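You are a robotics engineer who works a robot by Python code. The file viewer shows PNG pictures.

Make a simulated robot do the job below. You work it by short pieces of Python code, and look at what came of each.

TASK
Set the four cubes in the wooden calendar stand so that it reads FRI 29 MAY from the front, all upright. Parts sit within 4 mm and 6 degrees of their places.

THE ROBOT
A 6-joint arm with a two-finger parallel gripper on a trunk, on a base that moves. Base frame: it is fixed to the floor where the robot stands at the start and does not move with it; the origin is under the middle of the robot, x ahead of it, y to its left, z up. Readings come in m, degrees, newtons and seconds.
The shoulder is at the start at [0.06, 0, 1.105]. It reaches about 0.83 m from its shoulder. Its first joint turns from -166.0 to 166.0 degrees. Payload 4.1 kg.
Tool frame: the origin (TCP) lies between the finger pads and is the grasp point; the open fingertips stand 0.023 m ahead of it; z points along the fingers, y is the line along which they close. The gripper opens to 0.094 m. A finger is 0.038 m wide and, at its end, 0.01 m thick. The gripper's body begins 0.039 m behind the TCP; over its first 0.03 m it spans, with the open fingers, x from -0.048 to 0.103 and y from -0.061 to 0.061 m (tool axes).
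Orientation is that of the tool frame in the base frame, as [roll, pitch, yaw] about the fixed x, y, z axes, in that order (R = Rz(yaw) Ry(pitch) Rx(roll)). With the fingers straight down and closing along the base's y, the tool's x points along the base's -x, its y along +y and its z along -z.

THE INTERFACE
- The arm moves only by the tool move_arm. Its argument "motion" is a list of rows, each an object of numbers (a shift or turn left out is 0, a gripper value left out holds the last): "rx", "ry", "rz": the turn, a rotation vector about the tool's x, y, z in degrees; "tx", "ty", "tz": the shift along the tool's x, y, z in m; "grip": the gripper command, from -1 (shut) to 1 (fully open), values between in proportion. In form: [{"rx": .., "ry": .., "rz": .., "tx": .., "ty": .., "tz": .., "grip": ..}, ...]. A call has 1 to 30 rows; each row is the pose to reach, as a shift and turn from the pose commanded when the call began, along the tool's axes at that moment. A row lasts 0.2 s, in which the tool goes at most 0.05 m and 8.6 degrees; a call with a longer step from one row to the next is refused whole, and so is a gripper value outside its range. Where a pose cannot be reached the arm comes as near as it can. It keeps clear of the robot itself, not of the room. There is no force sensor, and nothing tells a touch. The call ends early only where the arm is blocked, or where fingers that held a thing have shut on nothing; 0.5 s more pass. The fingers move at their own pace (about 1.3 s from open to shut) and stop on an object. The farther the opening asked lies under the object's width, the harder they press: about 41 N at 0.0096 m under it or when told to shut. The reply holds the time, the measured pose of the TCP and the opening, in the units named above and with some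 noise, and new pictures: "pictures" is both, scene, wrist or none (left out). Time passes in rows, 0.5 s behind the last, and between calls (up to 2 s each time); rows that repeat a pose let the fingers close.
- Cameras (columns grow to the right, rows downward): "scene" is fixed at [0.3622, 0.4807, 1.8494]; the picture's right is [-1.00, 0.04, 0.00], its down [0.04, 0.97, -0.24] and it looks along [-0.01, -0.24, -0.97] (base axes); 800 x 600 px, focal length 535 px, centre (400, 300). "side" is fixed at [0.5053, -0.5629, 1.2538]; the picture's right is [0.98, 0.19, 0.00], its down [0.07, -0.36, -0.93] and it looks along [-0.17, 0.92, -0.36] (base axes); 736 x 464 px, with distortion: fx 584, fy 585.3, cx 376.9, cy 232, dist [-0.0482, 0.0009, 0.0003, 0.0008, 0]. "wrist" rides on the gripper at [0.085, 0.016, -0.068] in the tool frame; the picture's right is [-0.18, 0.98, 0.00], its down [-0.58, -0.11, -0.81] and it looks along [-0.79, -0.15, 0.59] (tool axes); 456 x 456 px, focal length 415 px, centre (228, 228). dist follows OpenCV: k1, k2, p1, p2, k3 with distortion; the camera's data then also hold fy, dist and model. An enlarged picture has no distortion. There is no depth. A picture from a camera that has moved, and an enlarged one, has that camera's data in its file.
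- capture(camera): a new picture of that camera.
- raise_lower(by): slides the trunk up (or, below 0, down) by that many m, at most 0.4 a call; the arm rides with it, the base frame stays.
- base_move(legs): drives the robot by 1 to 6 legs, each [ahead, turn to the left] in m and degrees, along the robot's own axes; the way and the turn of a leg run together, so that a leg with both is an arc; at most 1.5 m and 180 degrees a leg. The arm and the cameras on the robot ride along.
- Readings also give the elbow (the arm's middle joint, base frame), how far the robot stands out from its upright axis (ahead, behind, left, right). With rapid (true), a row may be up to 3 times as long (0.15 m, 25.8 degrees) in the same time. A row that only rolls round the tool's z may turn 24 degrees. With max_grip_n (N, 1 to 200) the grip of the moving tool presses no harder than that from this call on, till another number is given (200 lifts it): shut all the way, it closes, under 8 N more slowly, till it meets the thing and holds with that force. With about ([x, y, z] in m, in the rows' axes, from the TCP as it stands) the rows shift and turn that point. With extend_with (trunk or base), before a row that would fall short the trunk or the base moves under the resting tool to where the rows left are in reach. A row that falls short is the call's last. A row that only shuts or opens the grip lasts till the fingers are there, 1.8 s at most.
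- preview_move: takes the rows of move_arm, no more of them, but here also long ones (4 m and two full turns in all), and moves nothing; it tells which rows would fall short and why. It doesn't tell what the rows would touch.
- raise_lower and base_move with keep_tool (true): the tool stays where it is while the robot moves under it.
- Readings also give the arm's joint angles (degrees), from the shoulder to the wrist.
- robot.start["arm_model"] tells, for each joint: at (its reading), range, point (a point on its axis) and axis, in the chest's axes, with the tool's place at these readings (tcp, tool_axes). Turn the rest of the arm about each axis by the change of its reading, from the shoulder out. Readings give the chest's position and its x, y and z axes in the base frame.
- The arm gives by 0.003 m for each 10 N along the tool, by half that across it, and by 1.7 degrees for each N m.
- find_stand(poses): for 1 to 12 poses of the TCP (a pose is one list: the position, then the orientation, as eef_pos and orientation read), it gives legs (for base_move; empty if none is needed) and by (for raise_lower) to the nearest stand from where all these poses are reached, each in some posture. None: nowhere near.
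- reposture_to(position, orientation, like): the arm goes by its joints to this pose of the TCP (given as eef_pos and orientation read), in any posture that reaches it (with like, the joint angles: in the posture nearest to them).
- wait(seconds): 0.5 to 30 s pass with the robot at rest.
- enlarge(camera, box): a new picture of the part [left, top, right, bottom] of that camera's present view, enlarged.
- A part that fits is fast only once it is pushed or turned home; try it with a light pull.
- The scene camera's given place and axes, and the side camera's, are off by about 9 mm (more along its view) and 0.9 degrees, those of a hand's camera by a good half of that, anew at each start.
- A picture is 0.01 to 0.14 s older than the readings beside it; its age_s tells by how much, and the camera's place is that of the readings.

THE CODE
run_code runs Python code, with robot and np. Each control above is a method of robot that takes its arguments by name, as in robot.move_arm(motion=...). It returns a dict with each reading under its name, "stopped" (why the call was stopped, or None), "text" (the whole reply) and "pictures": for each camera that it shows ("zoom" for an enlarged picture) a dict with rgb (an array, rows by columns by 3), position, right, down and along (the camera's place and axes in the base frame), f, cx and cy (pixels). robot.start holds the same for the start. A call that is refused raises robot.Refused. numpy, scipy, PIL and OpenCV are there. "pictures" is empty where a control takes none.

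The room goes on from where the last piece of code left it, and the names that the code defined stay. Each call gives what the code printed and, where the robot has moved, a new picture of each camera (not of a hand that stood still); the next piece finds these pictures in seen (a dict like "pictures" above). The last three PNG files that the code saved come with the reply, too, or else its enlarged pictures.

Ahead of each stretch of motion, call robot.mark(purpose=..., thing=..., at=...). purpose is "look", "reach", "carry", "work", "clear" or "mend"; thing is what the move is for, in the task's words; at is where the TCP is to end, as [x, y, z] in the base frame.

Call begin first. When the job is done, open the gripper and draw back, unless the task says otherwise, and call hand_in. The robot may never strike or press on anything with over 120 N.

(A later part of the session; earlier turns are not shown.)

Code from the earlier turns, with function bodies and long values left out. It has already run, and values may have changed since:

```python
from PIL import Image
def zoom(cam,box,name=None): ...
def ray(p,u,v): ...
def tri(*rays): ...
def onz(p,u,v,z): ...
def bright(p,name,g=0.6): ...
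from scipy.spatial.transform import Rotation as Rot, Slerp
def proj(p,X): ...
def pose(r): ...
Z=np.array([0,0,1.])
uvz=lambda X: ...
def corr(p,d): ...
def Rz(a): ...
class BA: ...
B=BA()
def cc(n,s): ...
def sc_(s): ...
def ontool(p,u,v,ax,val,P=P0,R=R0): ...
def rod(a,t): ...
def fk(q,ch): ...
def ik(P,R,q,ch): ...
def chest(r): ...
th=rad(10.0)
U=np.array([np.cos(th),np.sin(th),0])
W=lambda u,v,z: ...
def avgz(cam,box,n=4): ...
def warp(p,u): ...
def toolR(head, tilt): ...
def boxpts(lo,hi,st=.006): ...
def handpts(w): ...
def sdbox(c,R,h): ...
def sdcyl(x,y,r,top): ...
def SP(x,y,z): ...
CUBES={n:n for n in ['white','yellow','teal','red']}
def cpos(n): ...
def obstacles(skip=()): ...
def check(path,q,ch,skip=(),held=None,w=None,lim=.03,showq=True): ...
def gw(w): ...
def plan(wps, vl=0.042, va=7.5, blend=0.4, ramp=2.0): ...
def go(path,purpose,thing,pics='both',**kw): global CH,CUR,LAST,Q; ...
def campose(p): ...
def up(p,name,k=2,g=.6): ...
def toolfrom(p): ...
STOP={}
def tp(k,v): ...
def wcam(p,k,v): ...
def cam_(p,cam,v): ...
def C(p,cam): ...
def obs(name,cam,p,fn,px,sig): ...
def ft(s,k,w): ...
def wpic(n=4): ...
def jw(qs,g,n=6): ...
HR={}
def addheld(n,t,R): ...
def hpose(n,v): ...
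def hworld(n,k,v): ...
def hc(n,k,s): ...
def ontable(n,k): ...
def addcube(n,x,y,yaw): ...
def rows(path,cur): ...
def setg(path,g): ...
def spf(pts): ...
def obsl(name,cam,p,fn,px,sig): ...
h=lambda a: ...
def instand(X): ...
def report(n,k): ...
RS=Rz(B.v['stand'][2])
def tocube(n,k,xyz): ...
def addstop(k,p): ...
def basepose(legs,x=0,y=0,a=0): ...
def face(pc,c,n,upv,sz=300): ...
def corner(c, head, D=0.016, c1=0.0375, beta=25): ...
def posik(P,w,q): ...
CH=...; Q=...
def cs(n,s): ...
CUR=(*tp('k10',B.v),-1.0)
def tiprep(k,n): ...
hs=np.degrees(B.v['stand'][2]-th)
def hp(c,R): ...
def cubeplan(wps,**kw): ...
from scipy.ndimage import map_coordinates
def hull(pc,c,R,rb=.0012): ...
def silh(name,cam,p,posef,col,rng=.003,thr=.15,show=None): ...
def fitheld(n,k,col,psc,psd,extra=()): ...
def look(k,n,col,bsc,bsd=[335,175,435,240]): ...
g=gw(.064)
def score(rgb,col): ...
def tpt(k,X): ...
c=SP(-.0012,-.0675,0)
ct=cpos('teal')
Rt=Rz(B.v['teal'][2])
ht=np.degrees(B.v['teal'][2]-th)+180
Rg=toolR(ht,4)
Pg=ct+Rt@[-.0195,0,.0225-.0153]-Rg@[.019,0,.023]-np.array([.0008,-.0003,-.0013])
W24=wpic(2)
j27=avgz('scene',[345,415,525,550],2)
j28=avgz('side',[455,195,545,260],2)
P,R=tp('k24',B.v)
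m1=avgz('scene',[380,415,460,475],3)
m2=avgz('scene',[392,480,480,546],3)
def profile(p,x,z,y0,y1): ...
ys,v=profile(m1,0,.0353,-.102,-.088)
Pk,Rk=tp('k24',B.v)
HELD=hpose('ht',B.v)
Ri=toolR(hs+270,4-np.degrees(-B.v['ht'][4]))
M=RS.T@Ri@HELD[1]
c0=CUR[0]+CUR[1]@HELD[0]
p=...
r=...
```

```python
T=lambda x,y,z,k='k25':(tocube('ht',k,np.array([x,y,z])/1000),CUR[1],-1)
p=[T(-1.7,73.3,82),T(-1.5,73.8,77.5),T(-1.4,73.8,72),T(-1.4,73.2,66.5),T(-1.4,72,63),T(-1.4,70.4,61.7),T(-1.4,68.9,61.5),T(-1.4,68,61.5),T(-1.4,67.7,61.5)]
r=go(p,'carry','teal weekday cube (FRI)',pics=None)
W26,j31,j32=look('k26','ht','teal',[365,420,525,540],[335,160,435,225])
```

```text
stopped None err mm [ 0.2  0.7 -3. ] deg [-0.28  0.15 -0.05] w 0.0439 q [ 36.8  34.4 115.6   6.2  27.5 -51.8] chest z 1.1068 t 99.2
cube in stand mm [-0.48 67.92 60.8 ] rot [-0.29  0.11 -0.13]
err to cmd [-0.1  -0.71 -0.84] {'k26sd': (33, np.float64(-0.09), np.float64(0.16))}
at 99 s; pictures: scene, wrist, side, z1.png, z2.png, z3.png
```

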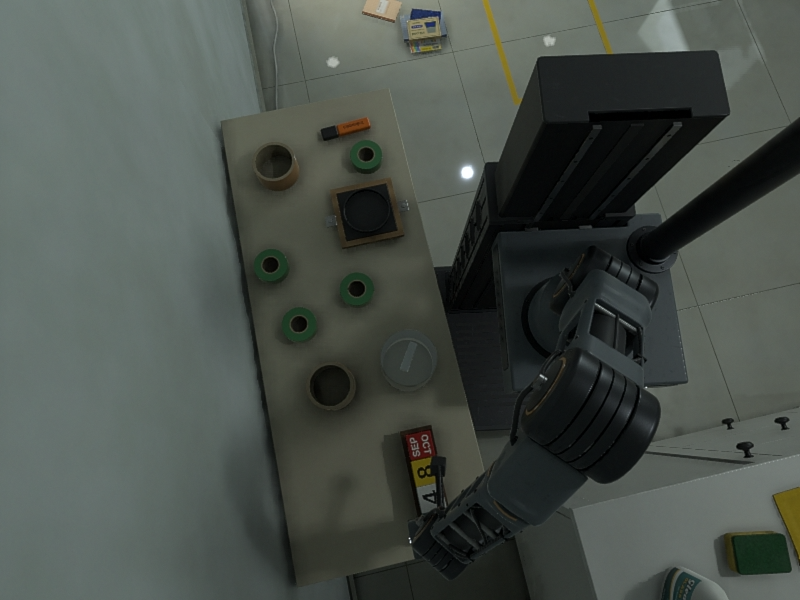

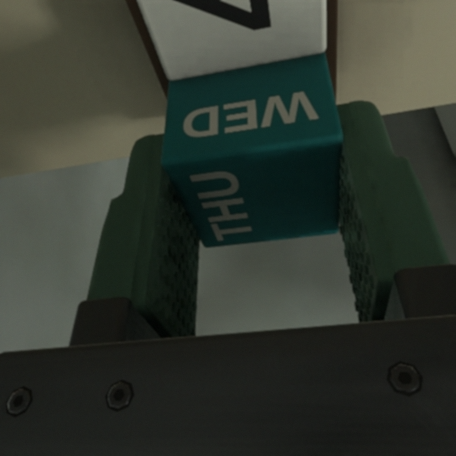

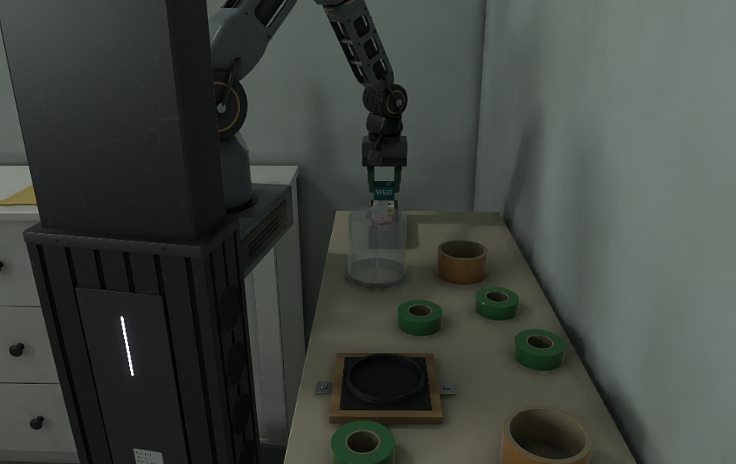

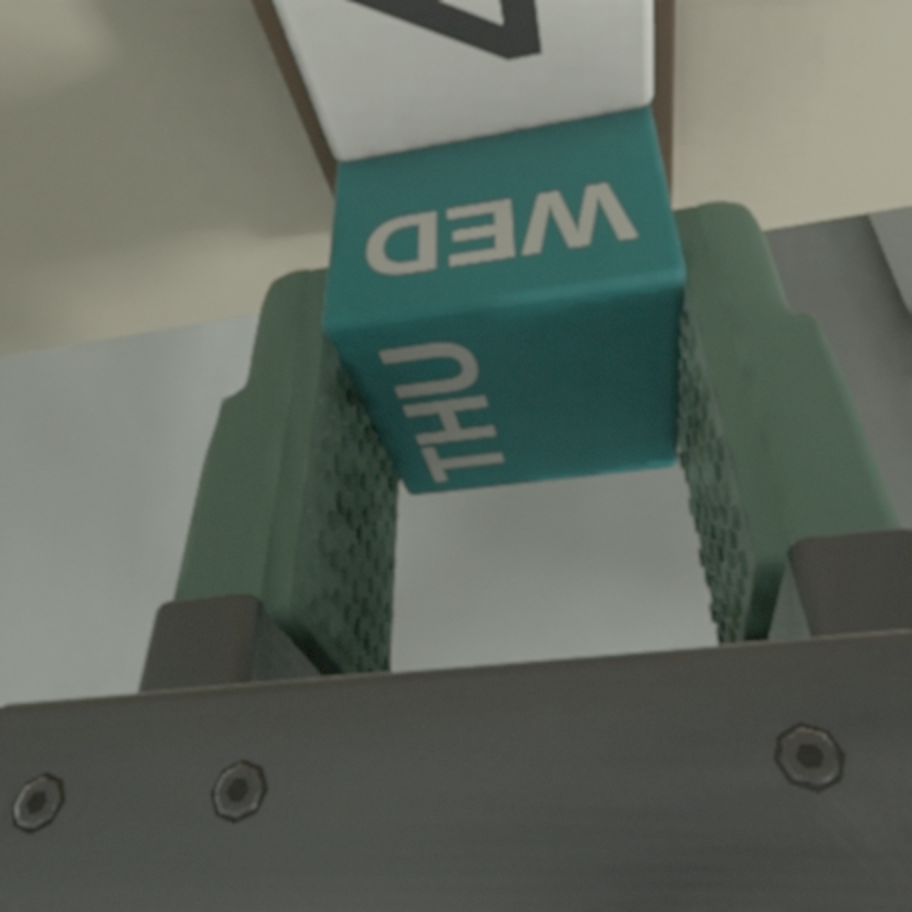

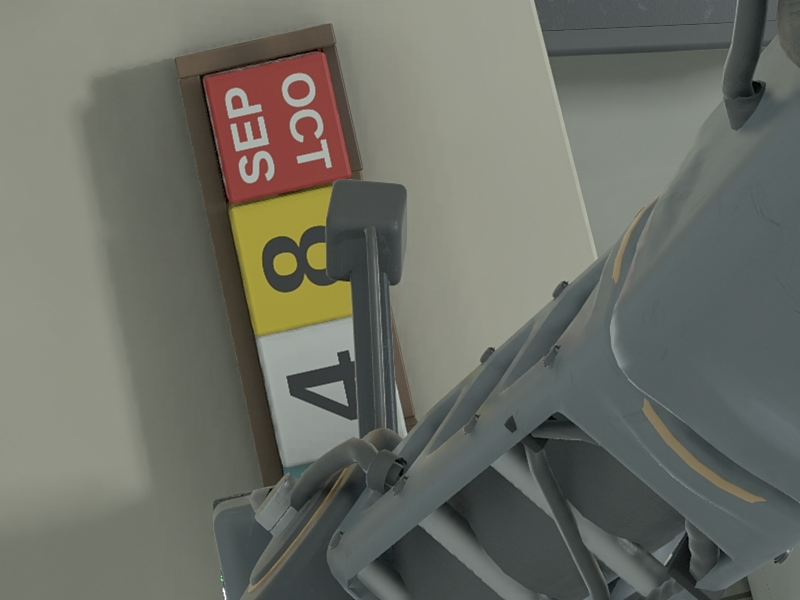

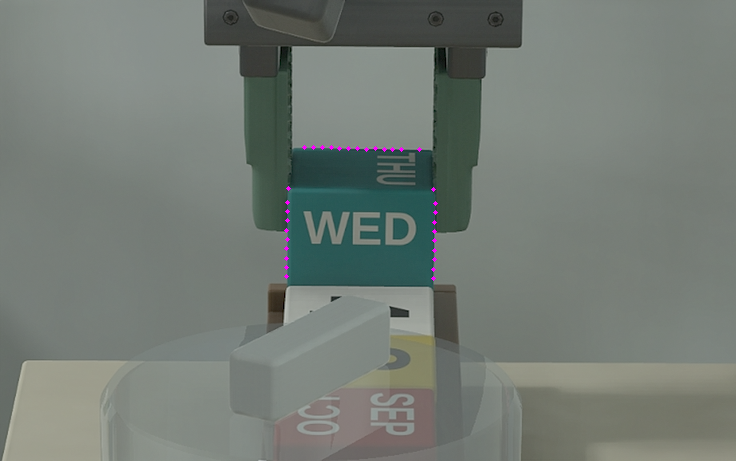

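```python
m3=avgz('scene',[385,440,495,522],3)
for p_,y0,y1 in[(m3,-.048,-.041),(m3,-.003,.004),(m3,.042,.049)]:
    ys,v=profile(p_,.017,.0535,y0,y1);print(' '.join(f'{1000*y:.1f}:{a[0]:.0f}/{a[1]:.0f}' for y,a in zip(ys[::2],v[::2])))
print(proj(C(j31,'scene'),spf('[[X,-Y,H],[-X,-Y,H]]')(B.v)))
bright(m3,'z1.png')
```

```text
-48.0:93/26 -47.6:94/26 -47.2:94/26 -46.8:95/27 -46.4:93/26 -46.0:86/21 -45.6:77/20 -45.2:58/22 -44.8:33/20 -44.4:34/27 -44.0:46/38 -43.6:92/82 -43.2:111/99 -42.8:118/105 -42.4:118/106 -42.0:118/106 -41.6:120/108 -41.2:121/109
-3.0:119/107 -2.6:120/107 -2.2:119/107 -1.8:119/108 -1.4:120/107 -1.0:120/108 -0.6:121/109 -0.2:119/107 0.2:108/97 0.6:95/86 1.0:82/79 1.4:94/97 1.8:104/110 2.2:112/119 2.6:115/124 3.0:116/125 3.4:117/126 3.8:118/127
42.0:92/99 42.4:92/99 42.8:91/99 43.2:91/99 43.6:91/99 44.0:90/98 44.4:90/97 44.8:84/90 45.2:68/74 45.6:56/63 46.0:36/49 46.4:28/46 46.8:28/47 47.2:27/48 47.6:27/49 48.0:27/50 48.4:27/51 48.8:34/56
[[173.8446  58.1901]
 [331.3423  23.0513]]
at 99 s; pictures: z1.png
```

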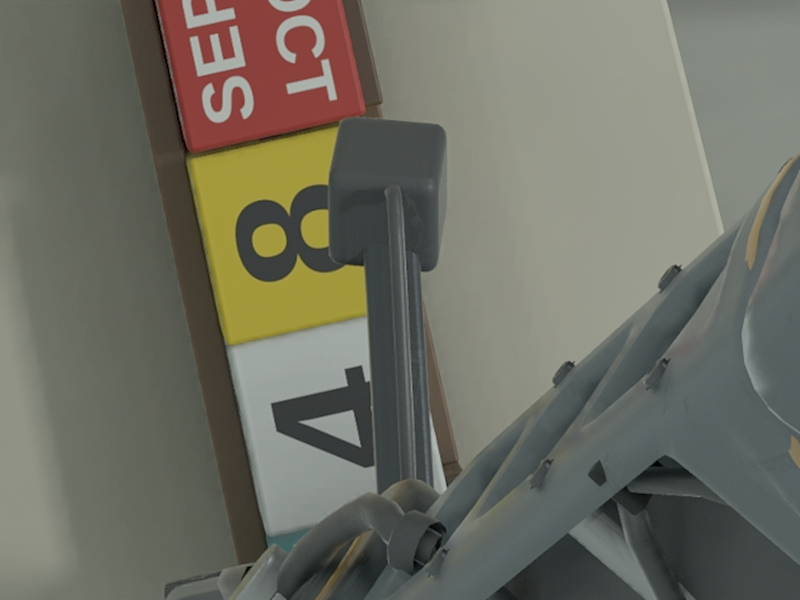

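```python
D_=lambda x,y,z:(CUR[0]+RS@np.array([x,y,z])/1000,CUR[1],-1)
r=go([D_(-.4,-.8,-.2),D_(-.6,-1.1,-1.2),D_(-.6,-1.1,-3.5),D_(-.6,-1.1,-6.5)],'carry','teal weekday cube (FRI)',pics=None)
W27,j33,j34=look('k27','ht','teal',[385,440,495,522],[335,160,435,225])
for p_,y0,y1 in[(j33,-.048,-.041),(j33,-.003,.004),(j33,.042,.049)]:
    ys,v=profile(p_,.017,.0535,y0,y1);print(' '.join(f'{1000*y:.1f}:{a[0]:.0f}/{a[1]:.0f}' for y,a in zip(ys[::2],v[::2])))
```

```text
stopped None err mm [ 0.3  0.6 -3.5] deg [-0.43 -0.17 -0.07] w 0.0439 q [ 36.9  35.3 115.8   6.3  26.5 -52.1] chest z 1.1068 t 100.2
cube in stand mm [-0.77 67.82 53.53] rot [-0.38  0.09 -0.17]
err to cmd [ 0.21  0.34 -1.6 ] {'k27sd': (29, np.float64(-0.05), np.float64(0.13))}
-48.0:94/26 -47.6:94/26 -47.2:92/25 -46.8:85/21 -46.4:73/18 -46.0:74/42 -45.6:94/79 -45.2:107/93 -44.8:117/103 -44.4:117/104 -44.0:118/106 -43.6:120/108 -43.2:121/109 -42.8:122/109 -42.4:122/109 -42.0:122/110 -41.6:122/110 -41.2:123/110
-3.0:120/107 -2.6:121/109 -2.2:118/106 -1.8:107/96 -1.4:94/86 -1.0:82/80 -0.6:92/96 -0.2:105/111 0.2:112/120 0.6:116/125 1.0:116/125 1.4:118/126 1.8:118/127 2.2:119/127 2.6:119/128 3.0:118/127 3.4:118/128 3.8:117/127
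42.0:86/94 42.4:84/92 42.8:80/87 43.2:66/72 43.6:53/60 44.0:31/43 44.4:27/44 44.8:27/46 45.2:28/48 45.6:33/52 46.0:42/57 46.4:45/55 46.8:46/52 47.2:47/50 47.6:45/48 48.0:44/47 48.4:39/42 48.8:34/37
at 100 s; pictures: scene, wrist, side, z1.png, z2.png, z3.png
```

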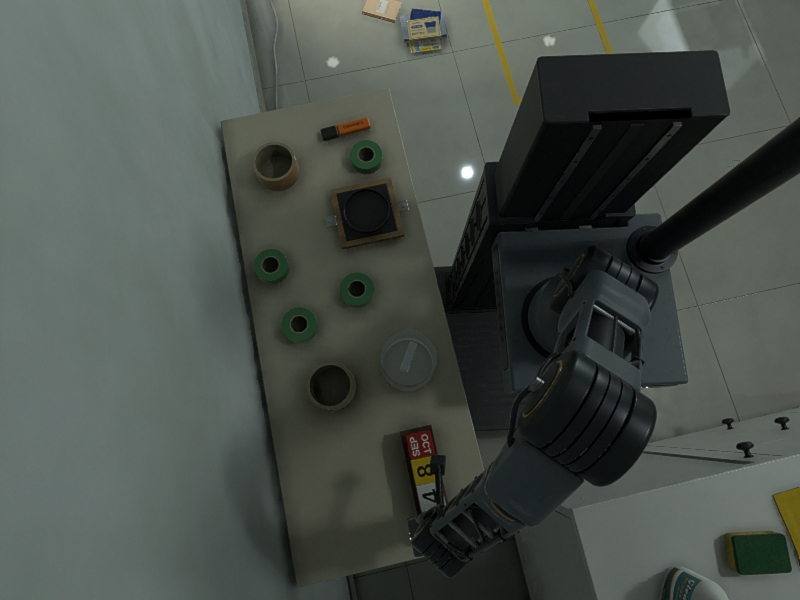

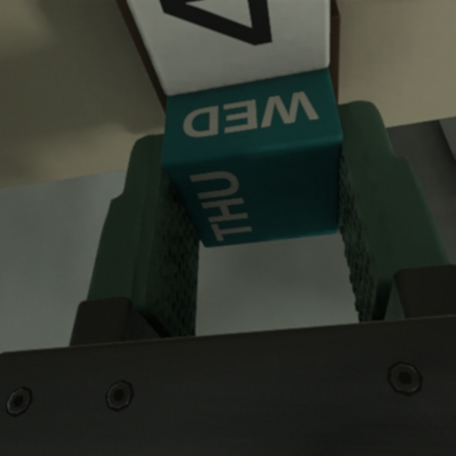

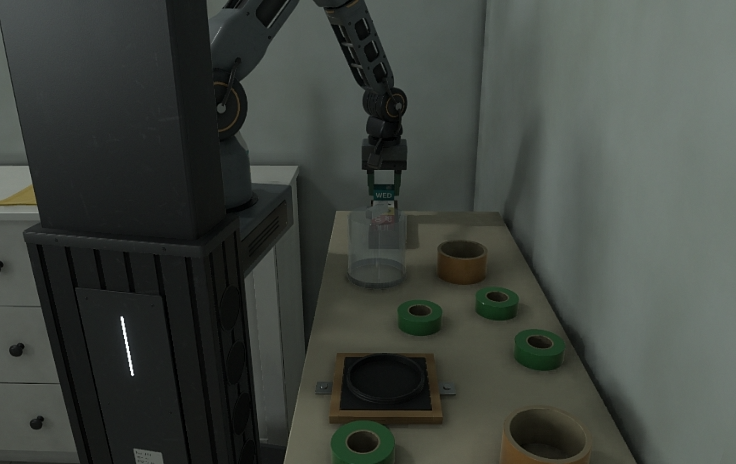

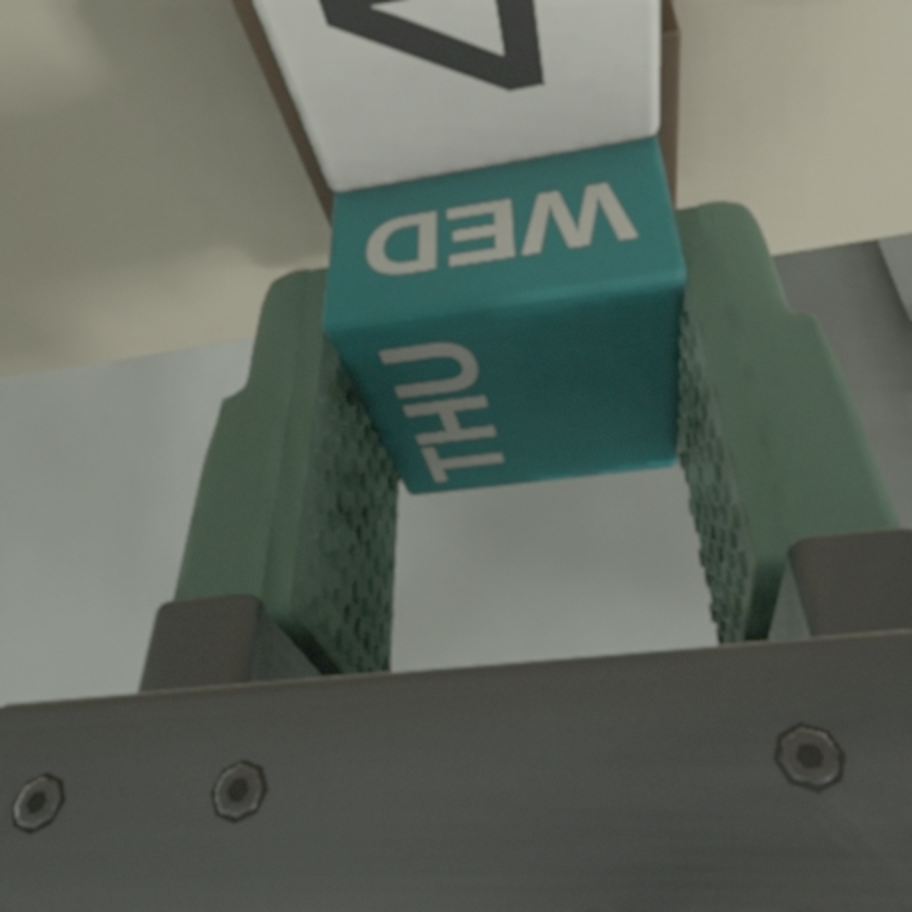

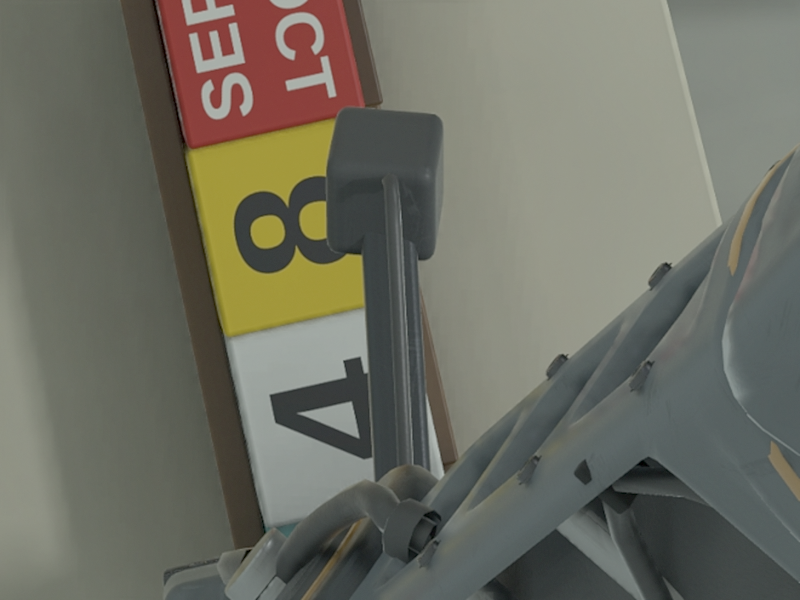

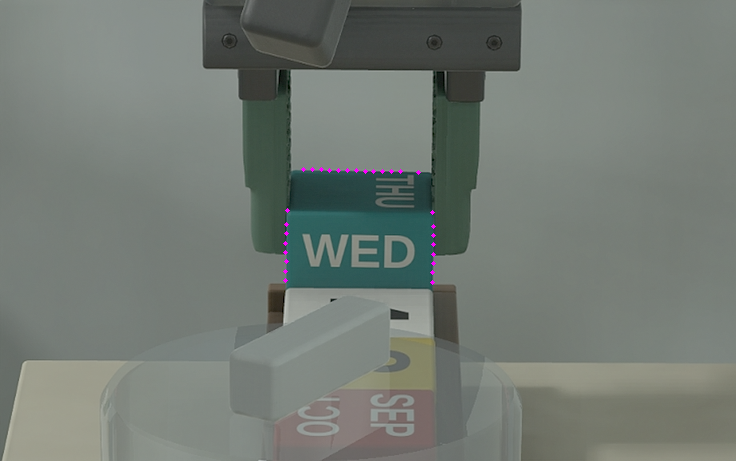

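```python
p=plan([CUR,D_(-.1,.6,-5),D_(-.1,.9,-22.7)],vl=.006)
r=go(p,'carry','teal weekday cube (FRI)',pics=None)
W28,j35,j36=look('k28','ht','teal',[365,420,525,540],[335,160,435,225])
```

```text
stopped None err mm [-0.8  0.2 -2.9] deg [-0.25 -0.04 -0.26] w 0.0439 q [ 36.8  38.8 114.9   7.   23.8 -52.8] chest z 1.1068 t 101.9
cube in stand mm [-0.56 67.42 31.51] rot [-0.44  0.08 -0.09]
err to cmd [ 0.51 -0.93 -0.93] {'k28sd': (15, np.float64(-0.05), np.float64(0.24))}
at 102 s; pictures: scene, wrist, side, z1.png, z2.png, z3.png
```

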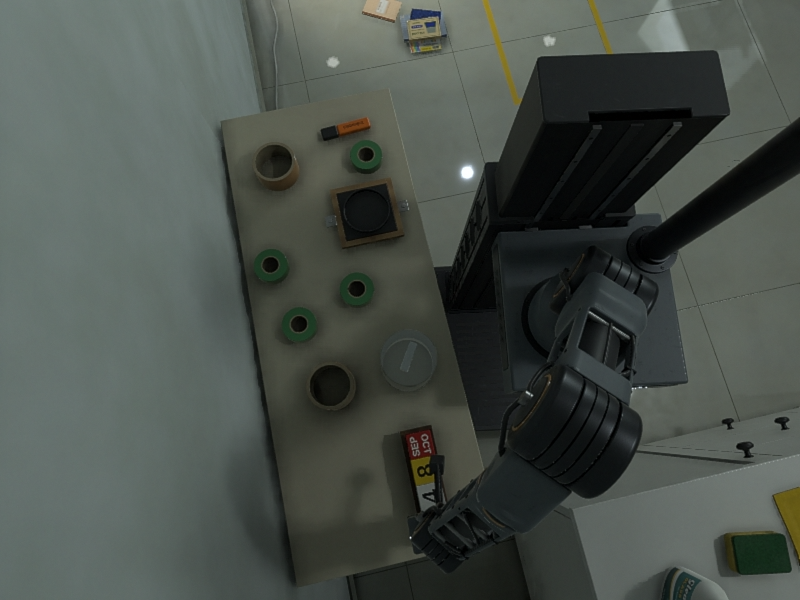

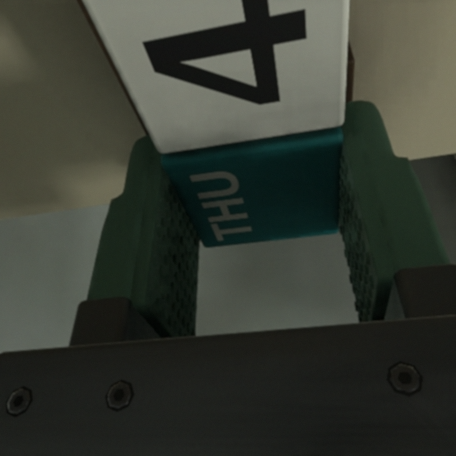

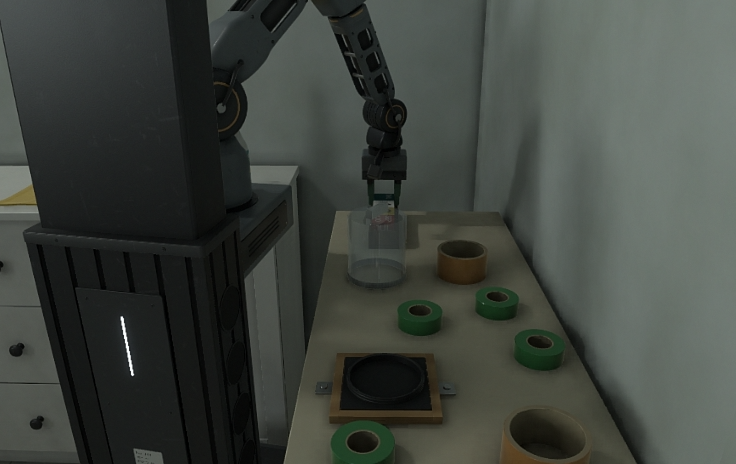

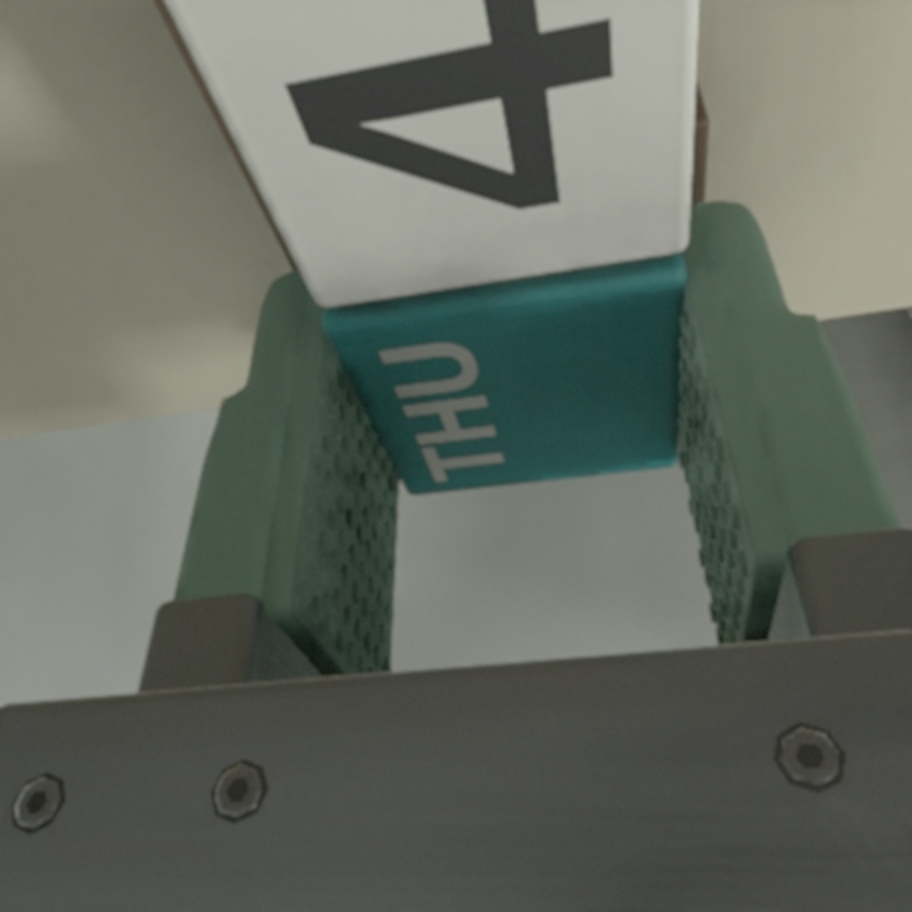

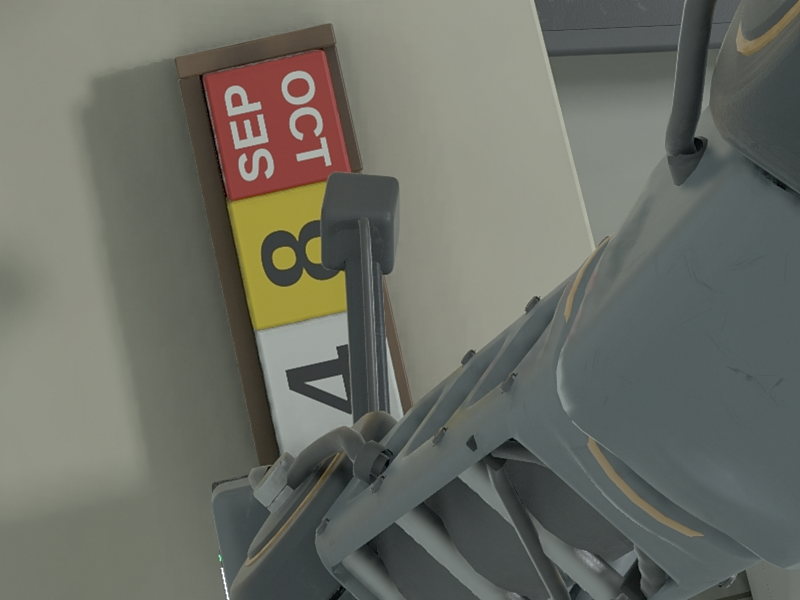

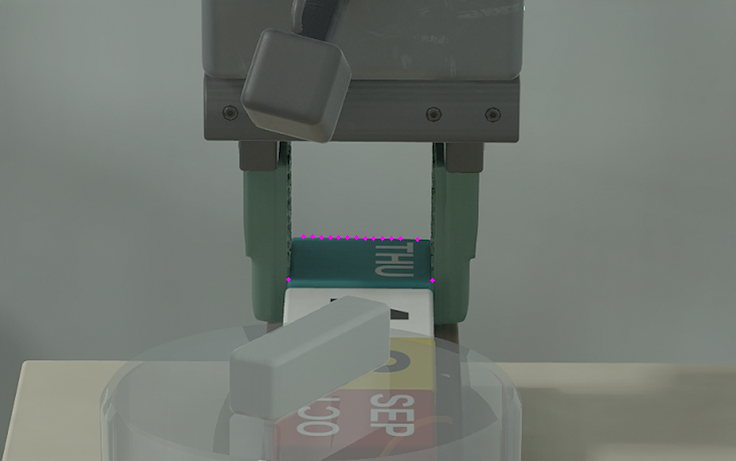

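```python
c=SP(-.0007,.0672,0);addcube('teal_s',c[0],c[1],np.degrees(B.v['stand'][2]));CUBES['teal']='teal_s'
def view(P,R):
    STOP['tmp']=(P,R);v=dict(B.v);v['tmp']=np.zeros(6)
    return proj(wcam(W28,'tmp',v),np.array([SP(-.024,y,z) for y in(.088,-.088) for z in(.01,.053)])).round(0).tolist()
Pe,Re=W(.27,.545,.985),toolR(190,0);print(view(Pe,Re))
best=None
for v_ in np.arange(.5,.58,.005):
    for hd in range(165,215,5):
        x=np.array(view(W(.27,v_,.985),toolR(hd,0)));m=min(x[2:,0].min()-115,415-x[:2,0].max())
        q,e=ik(W(.27,v_,.985),toolR(hd,0),Q,CH)
        if m>0 and q[2]<143 and (best is None or hd>best[1]): best=(v_,hd,m,q)
print(best)
if best: Pe,Re=W(.27,best[0],.985),toolR(best[1],0)
p=plan([(CUR[0],CUR[1],g),(CUR[0]+Z*.045,CUR[1],g),(Pe,Re,g)],vl=.025,va=7.8,ramp=2.5)
p=setg(p[:2],g)+setg(p[2:],1);check(p,Q,CH)
print(robot.preview_move(motion=rows(p,CUR))['text'])
```

```text
[[334.0, 126.0], [344.0, 168.0], [96.0, 131.0], [84.0, 173.0]]
(np.float64(0.52), 190, np.float64(6.0), array([ 25.8686,   2.3864, 142.641 ,  -0.0025,  34.9706,  44.1406]))
rows 15 q end [ 26.   2. 143.  -0.  35.  44.] maxstep [1. 3. 3. 1. 2. 9.] min|q5| 24.0
   fing-white 9.2@0, fing-teal 9.2@0, fing-s_back 10.3@0, fing-s_left 13.6@0, fing-s_pl 16.8@0
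every row is in reach
at 102 s; pictures: scene, wrist, side
```

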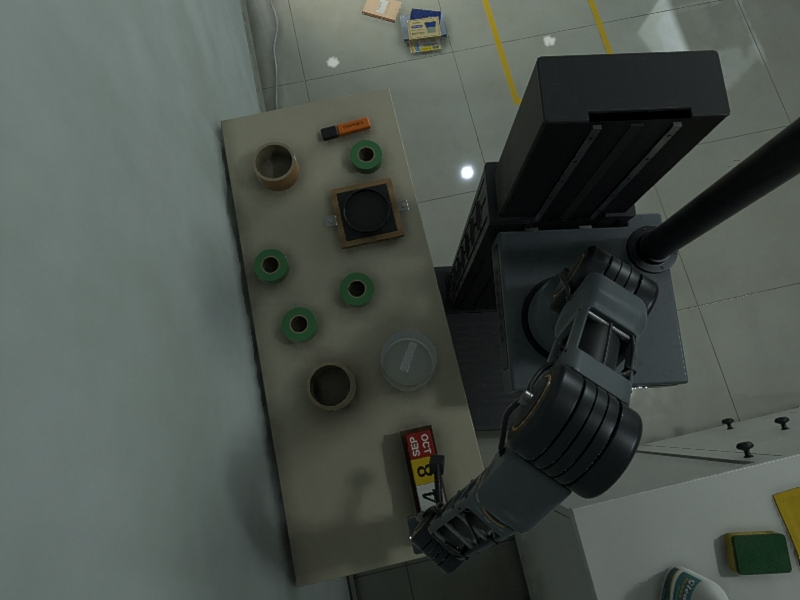

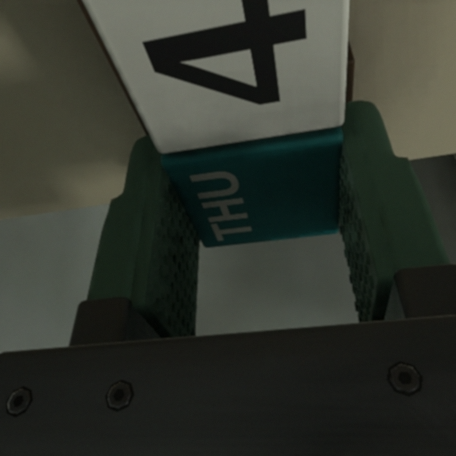

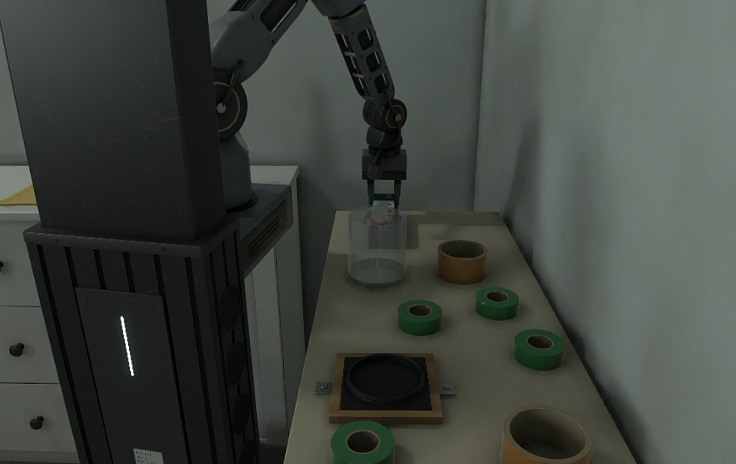

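```python
r=go([(CUR[0],CUR[1],g)]+p,'clear','teal weekday cube (FRI)',pics=None)
fz=avgz('wrist',[90,20,410,340],2);Image.fromarray((255*(fz['rgb'][::-1,::-1]/255)**.6).astype(np.uint8)).resize((912,912),Image.BICUBIC).save('z1.png')
m4=avgz('scene',[345,417,521,549],3);bright(m4,'z2.png')
m5=avgz('side',[340,180,440,260],2);bright(m5,'z3.png')
for y0,y1 in[(-.094,-.088),(-.049,-.043),(-.004,.002),(.041,.047),(.087,.093)]:
    ys,v=profile(m4,-.017,.0535,y0,y1);print(' '.join(f'{1000*y:.1f}:{a[0]:.0f}/{a[1]:.0f}' for y,a in zip(ys[::3],v[::3])))
print(proj(C(m4,'scene'),spf('[[X,-Y,H],[-X,-Y,H],[X,Y,H],[-X,Y,H]]')(B.v)))
```

```text
stopped None err mm [-1.4 -1.  -0.6] deg [ 0.03 -0.09 -0.1 ] w 0.0936 q [ 25.6   2.3 142.9  -0.2  34.7  44.8] chest z 1.1068 t 106.0
-94.0:38/31 -93.4:37/30 -92.8:37/30 -92.2:29/22 -91.6:32/20 -91.0:58/31 -90.4:82/27 -89.8:94/27 -89.2:93/26 -88.6:93/27 -88.0:94/27
-49.0:74/21 -48.4:75/21 -47.8:75/20 -47.2:75/21 -46.6:68/18 -46.0:56/24 -45.4:79/64 -44.8:98/87 -44.2:106/95 -43.6:107/97 -43.0:111/100
-4.0:110/100 -3.4:109/99 -2.8:109/98 -2.2:107/97 -1.6:96/87 -1.0:70/66 -0.4:77/80 0.2:94/101 0.8:104/111 1.4:103/111
41.0:123/133 41.6:123/133 42.2:123/132 42.8:122/132 43.4:111/120 44.0:86/94 44.6:15/25 45.2:6/25 45.8:16/49 46.4:18/60
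87.0:22/74 87.6:22/74 88.2:23/75 88.8:23/75 89.4:20/70 90.0:29/62 90.6:33/37 91.2:41/33 91.8:42/33 92.4:43/34 93.0:44/35
[[248.9496  66.5613]
 [392.1309  34.6167]
 [356.8193 579.5384]
 [506.343  544.4292]]
at 106 s; pictures: scene, wrist, side, z1.png, z2.png, z3.png
```

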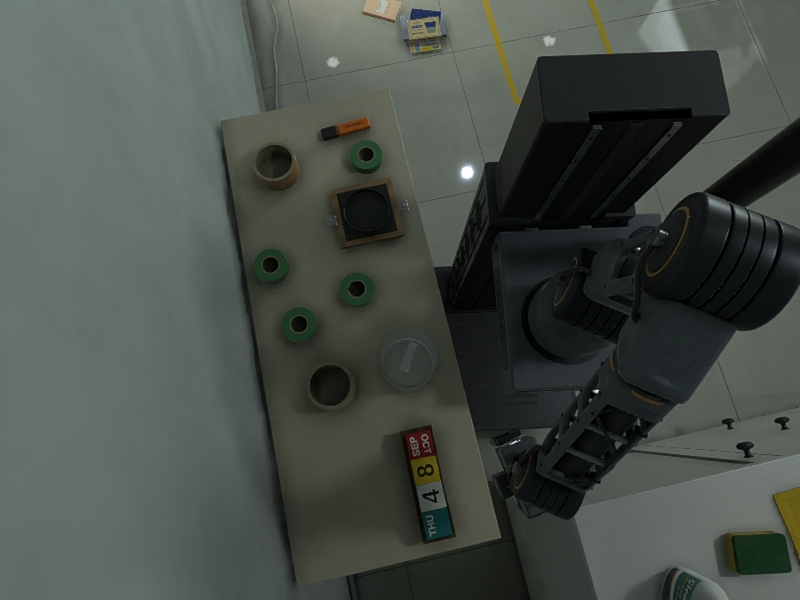

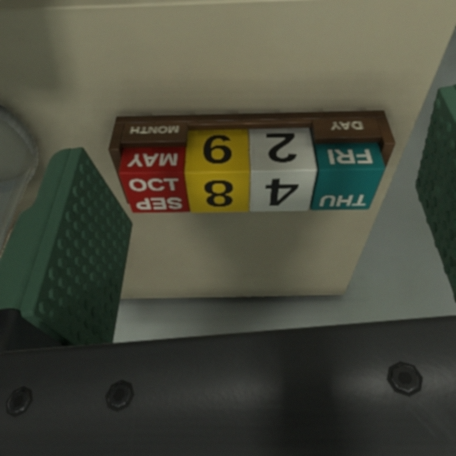

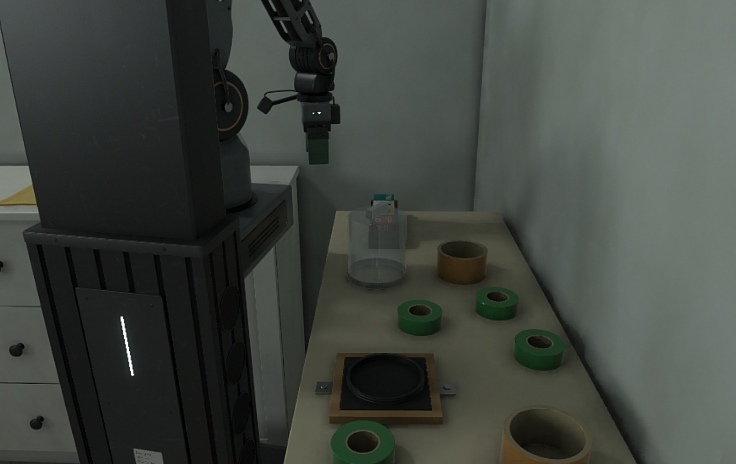

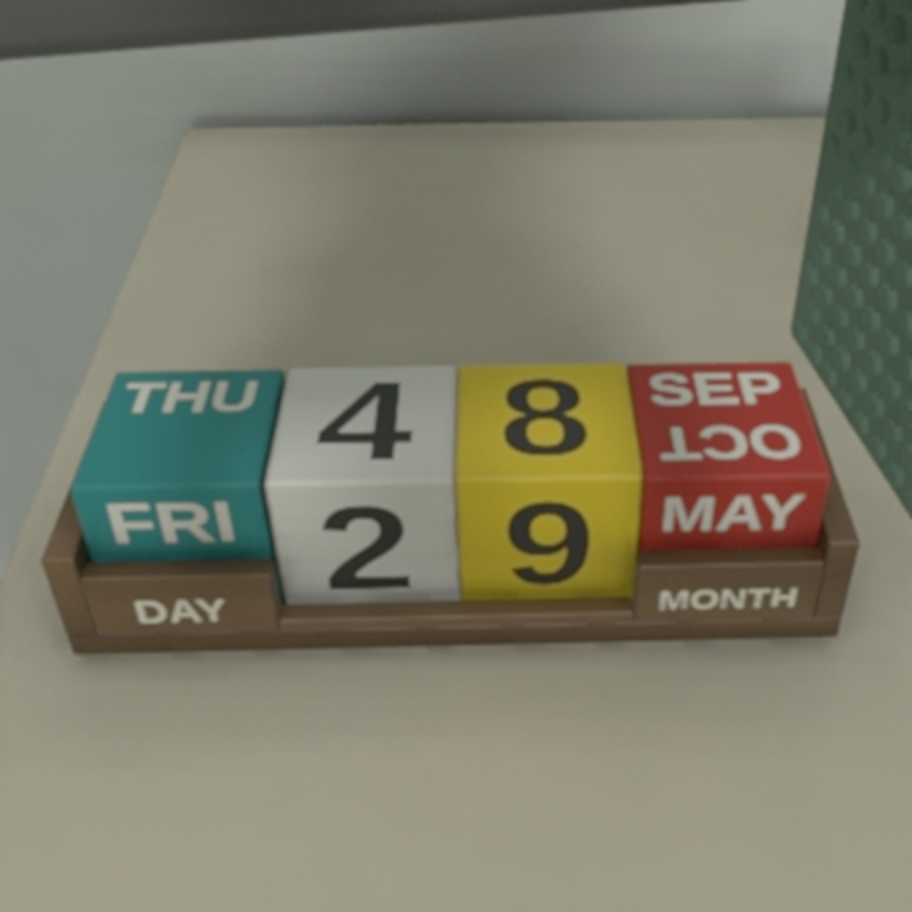

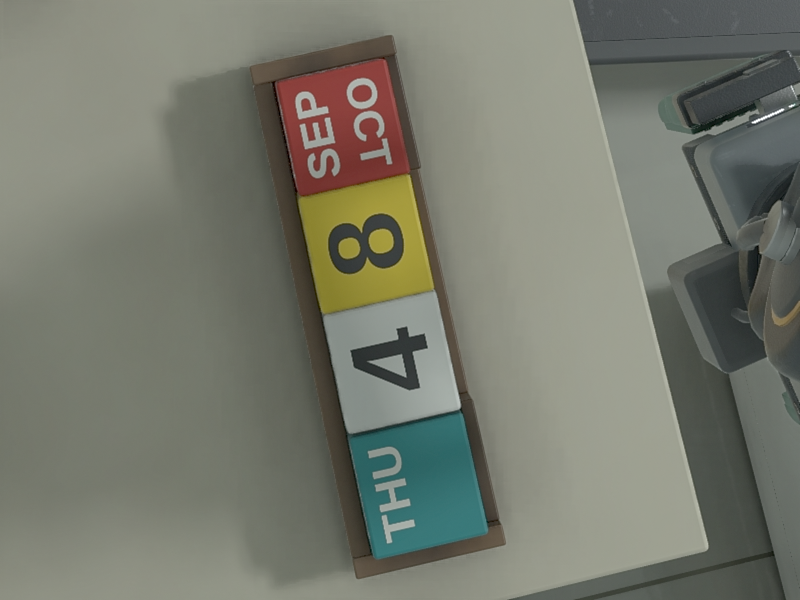

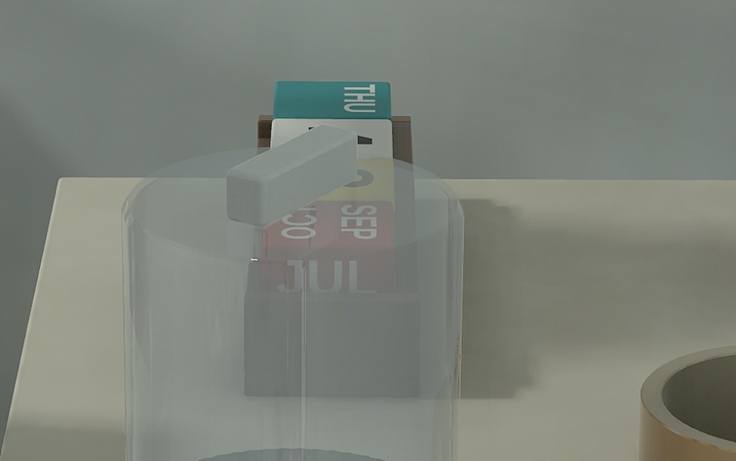

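Request:
hand_in()

```text
Handed in.
```

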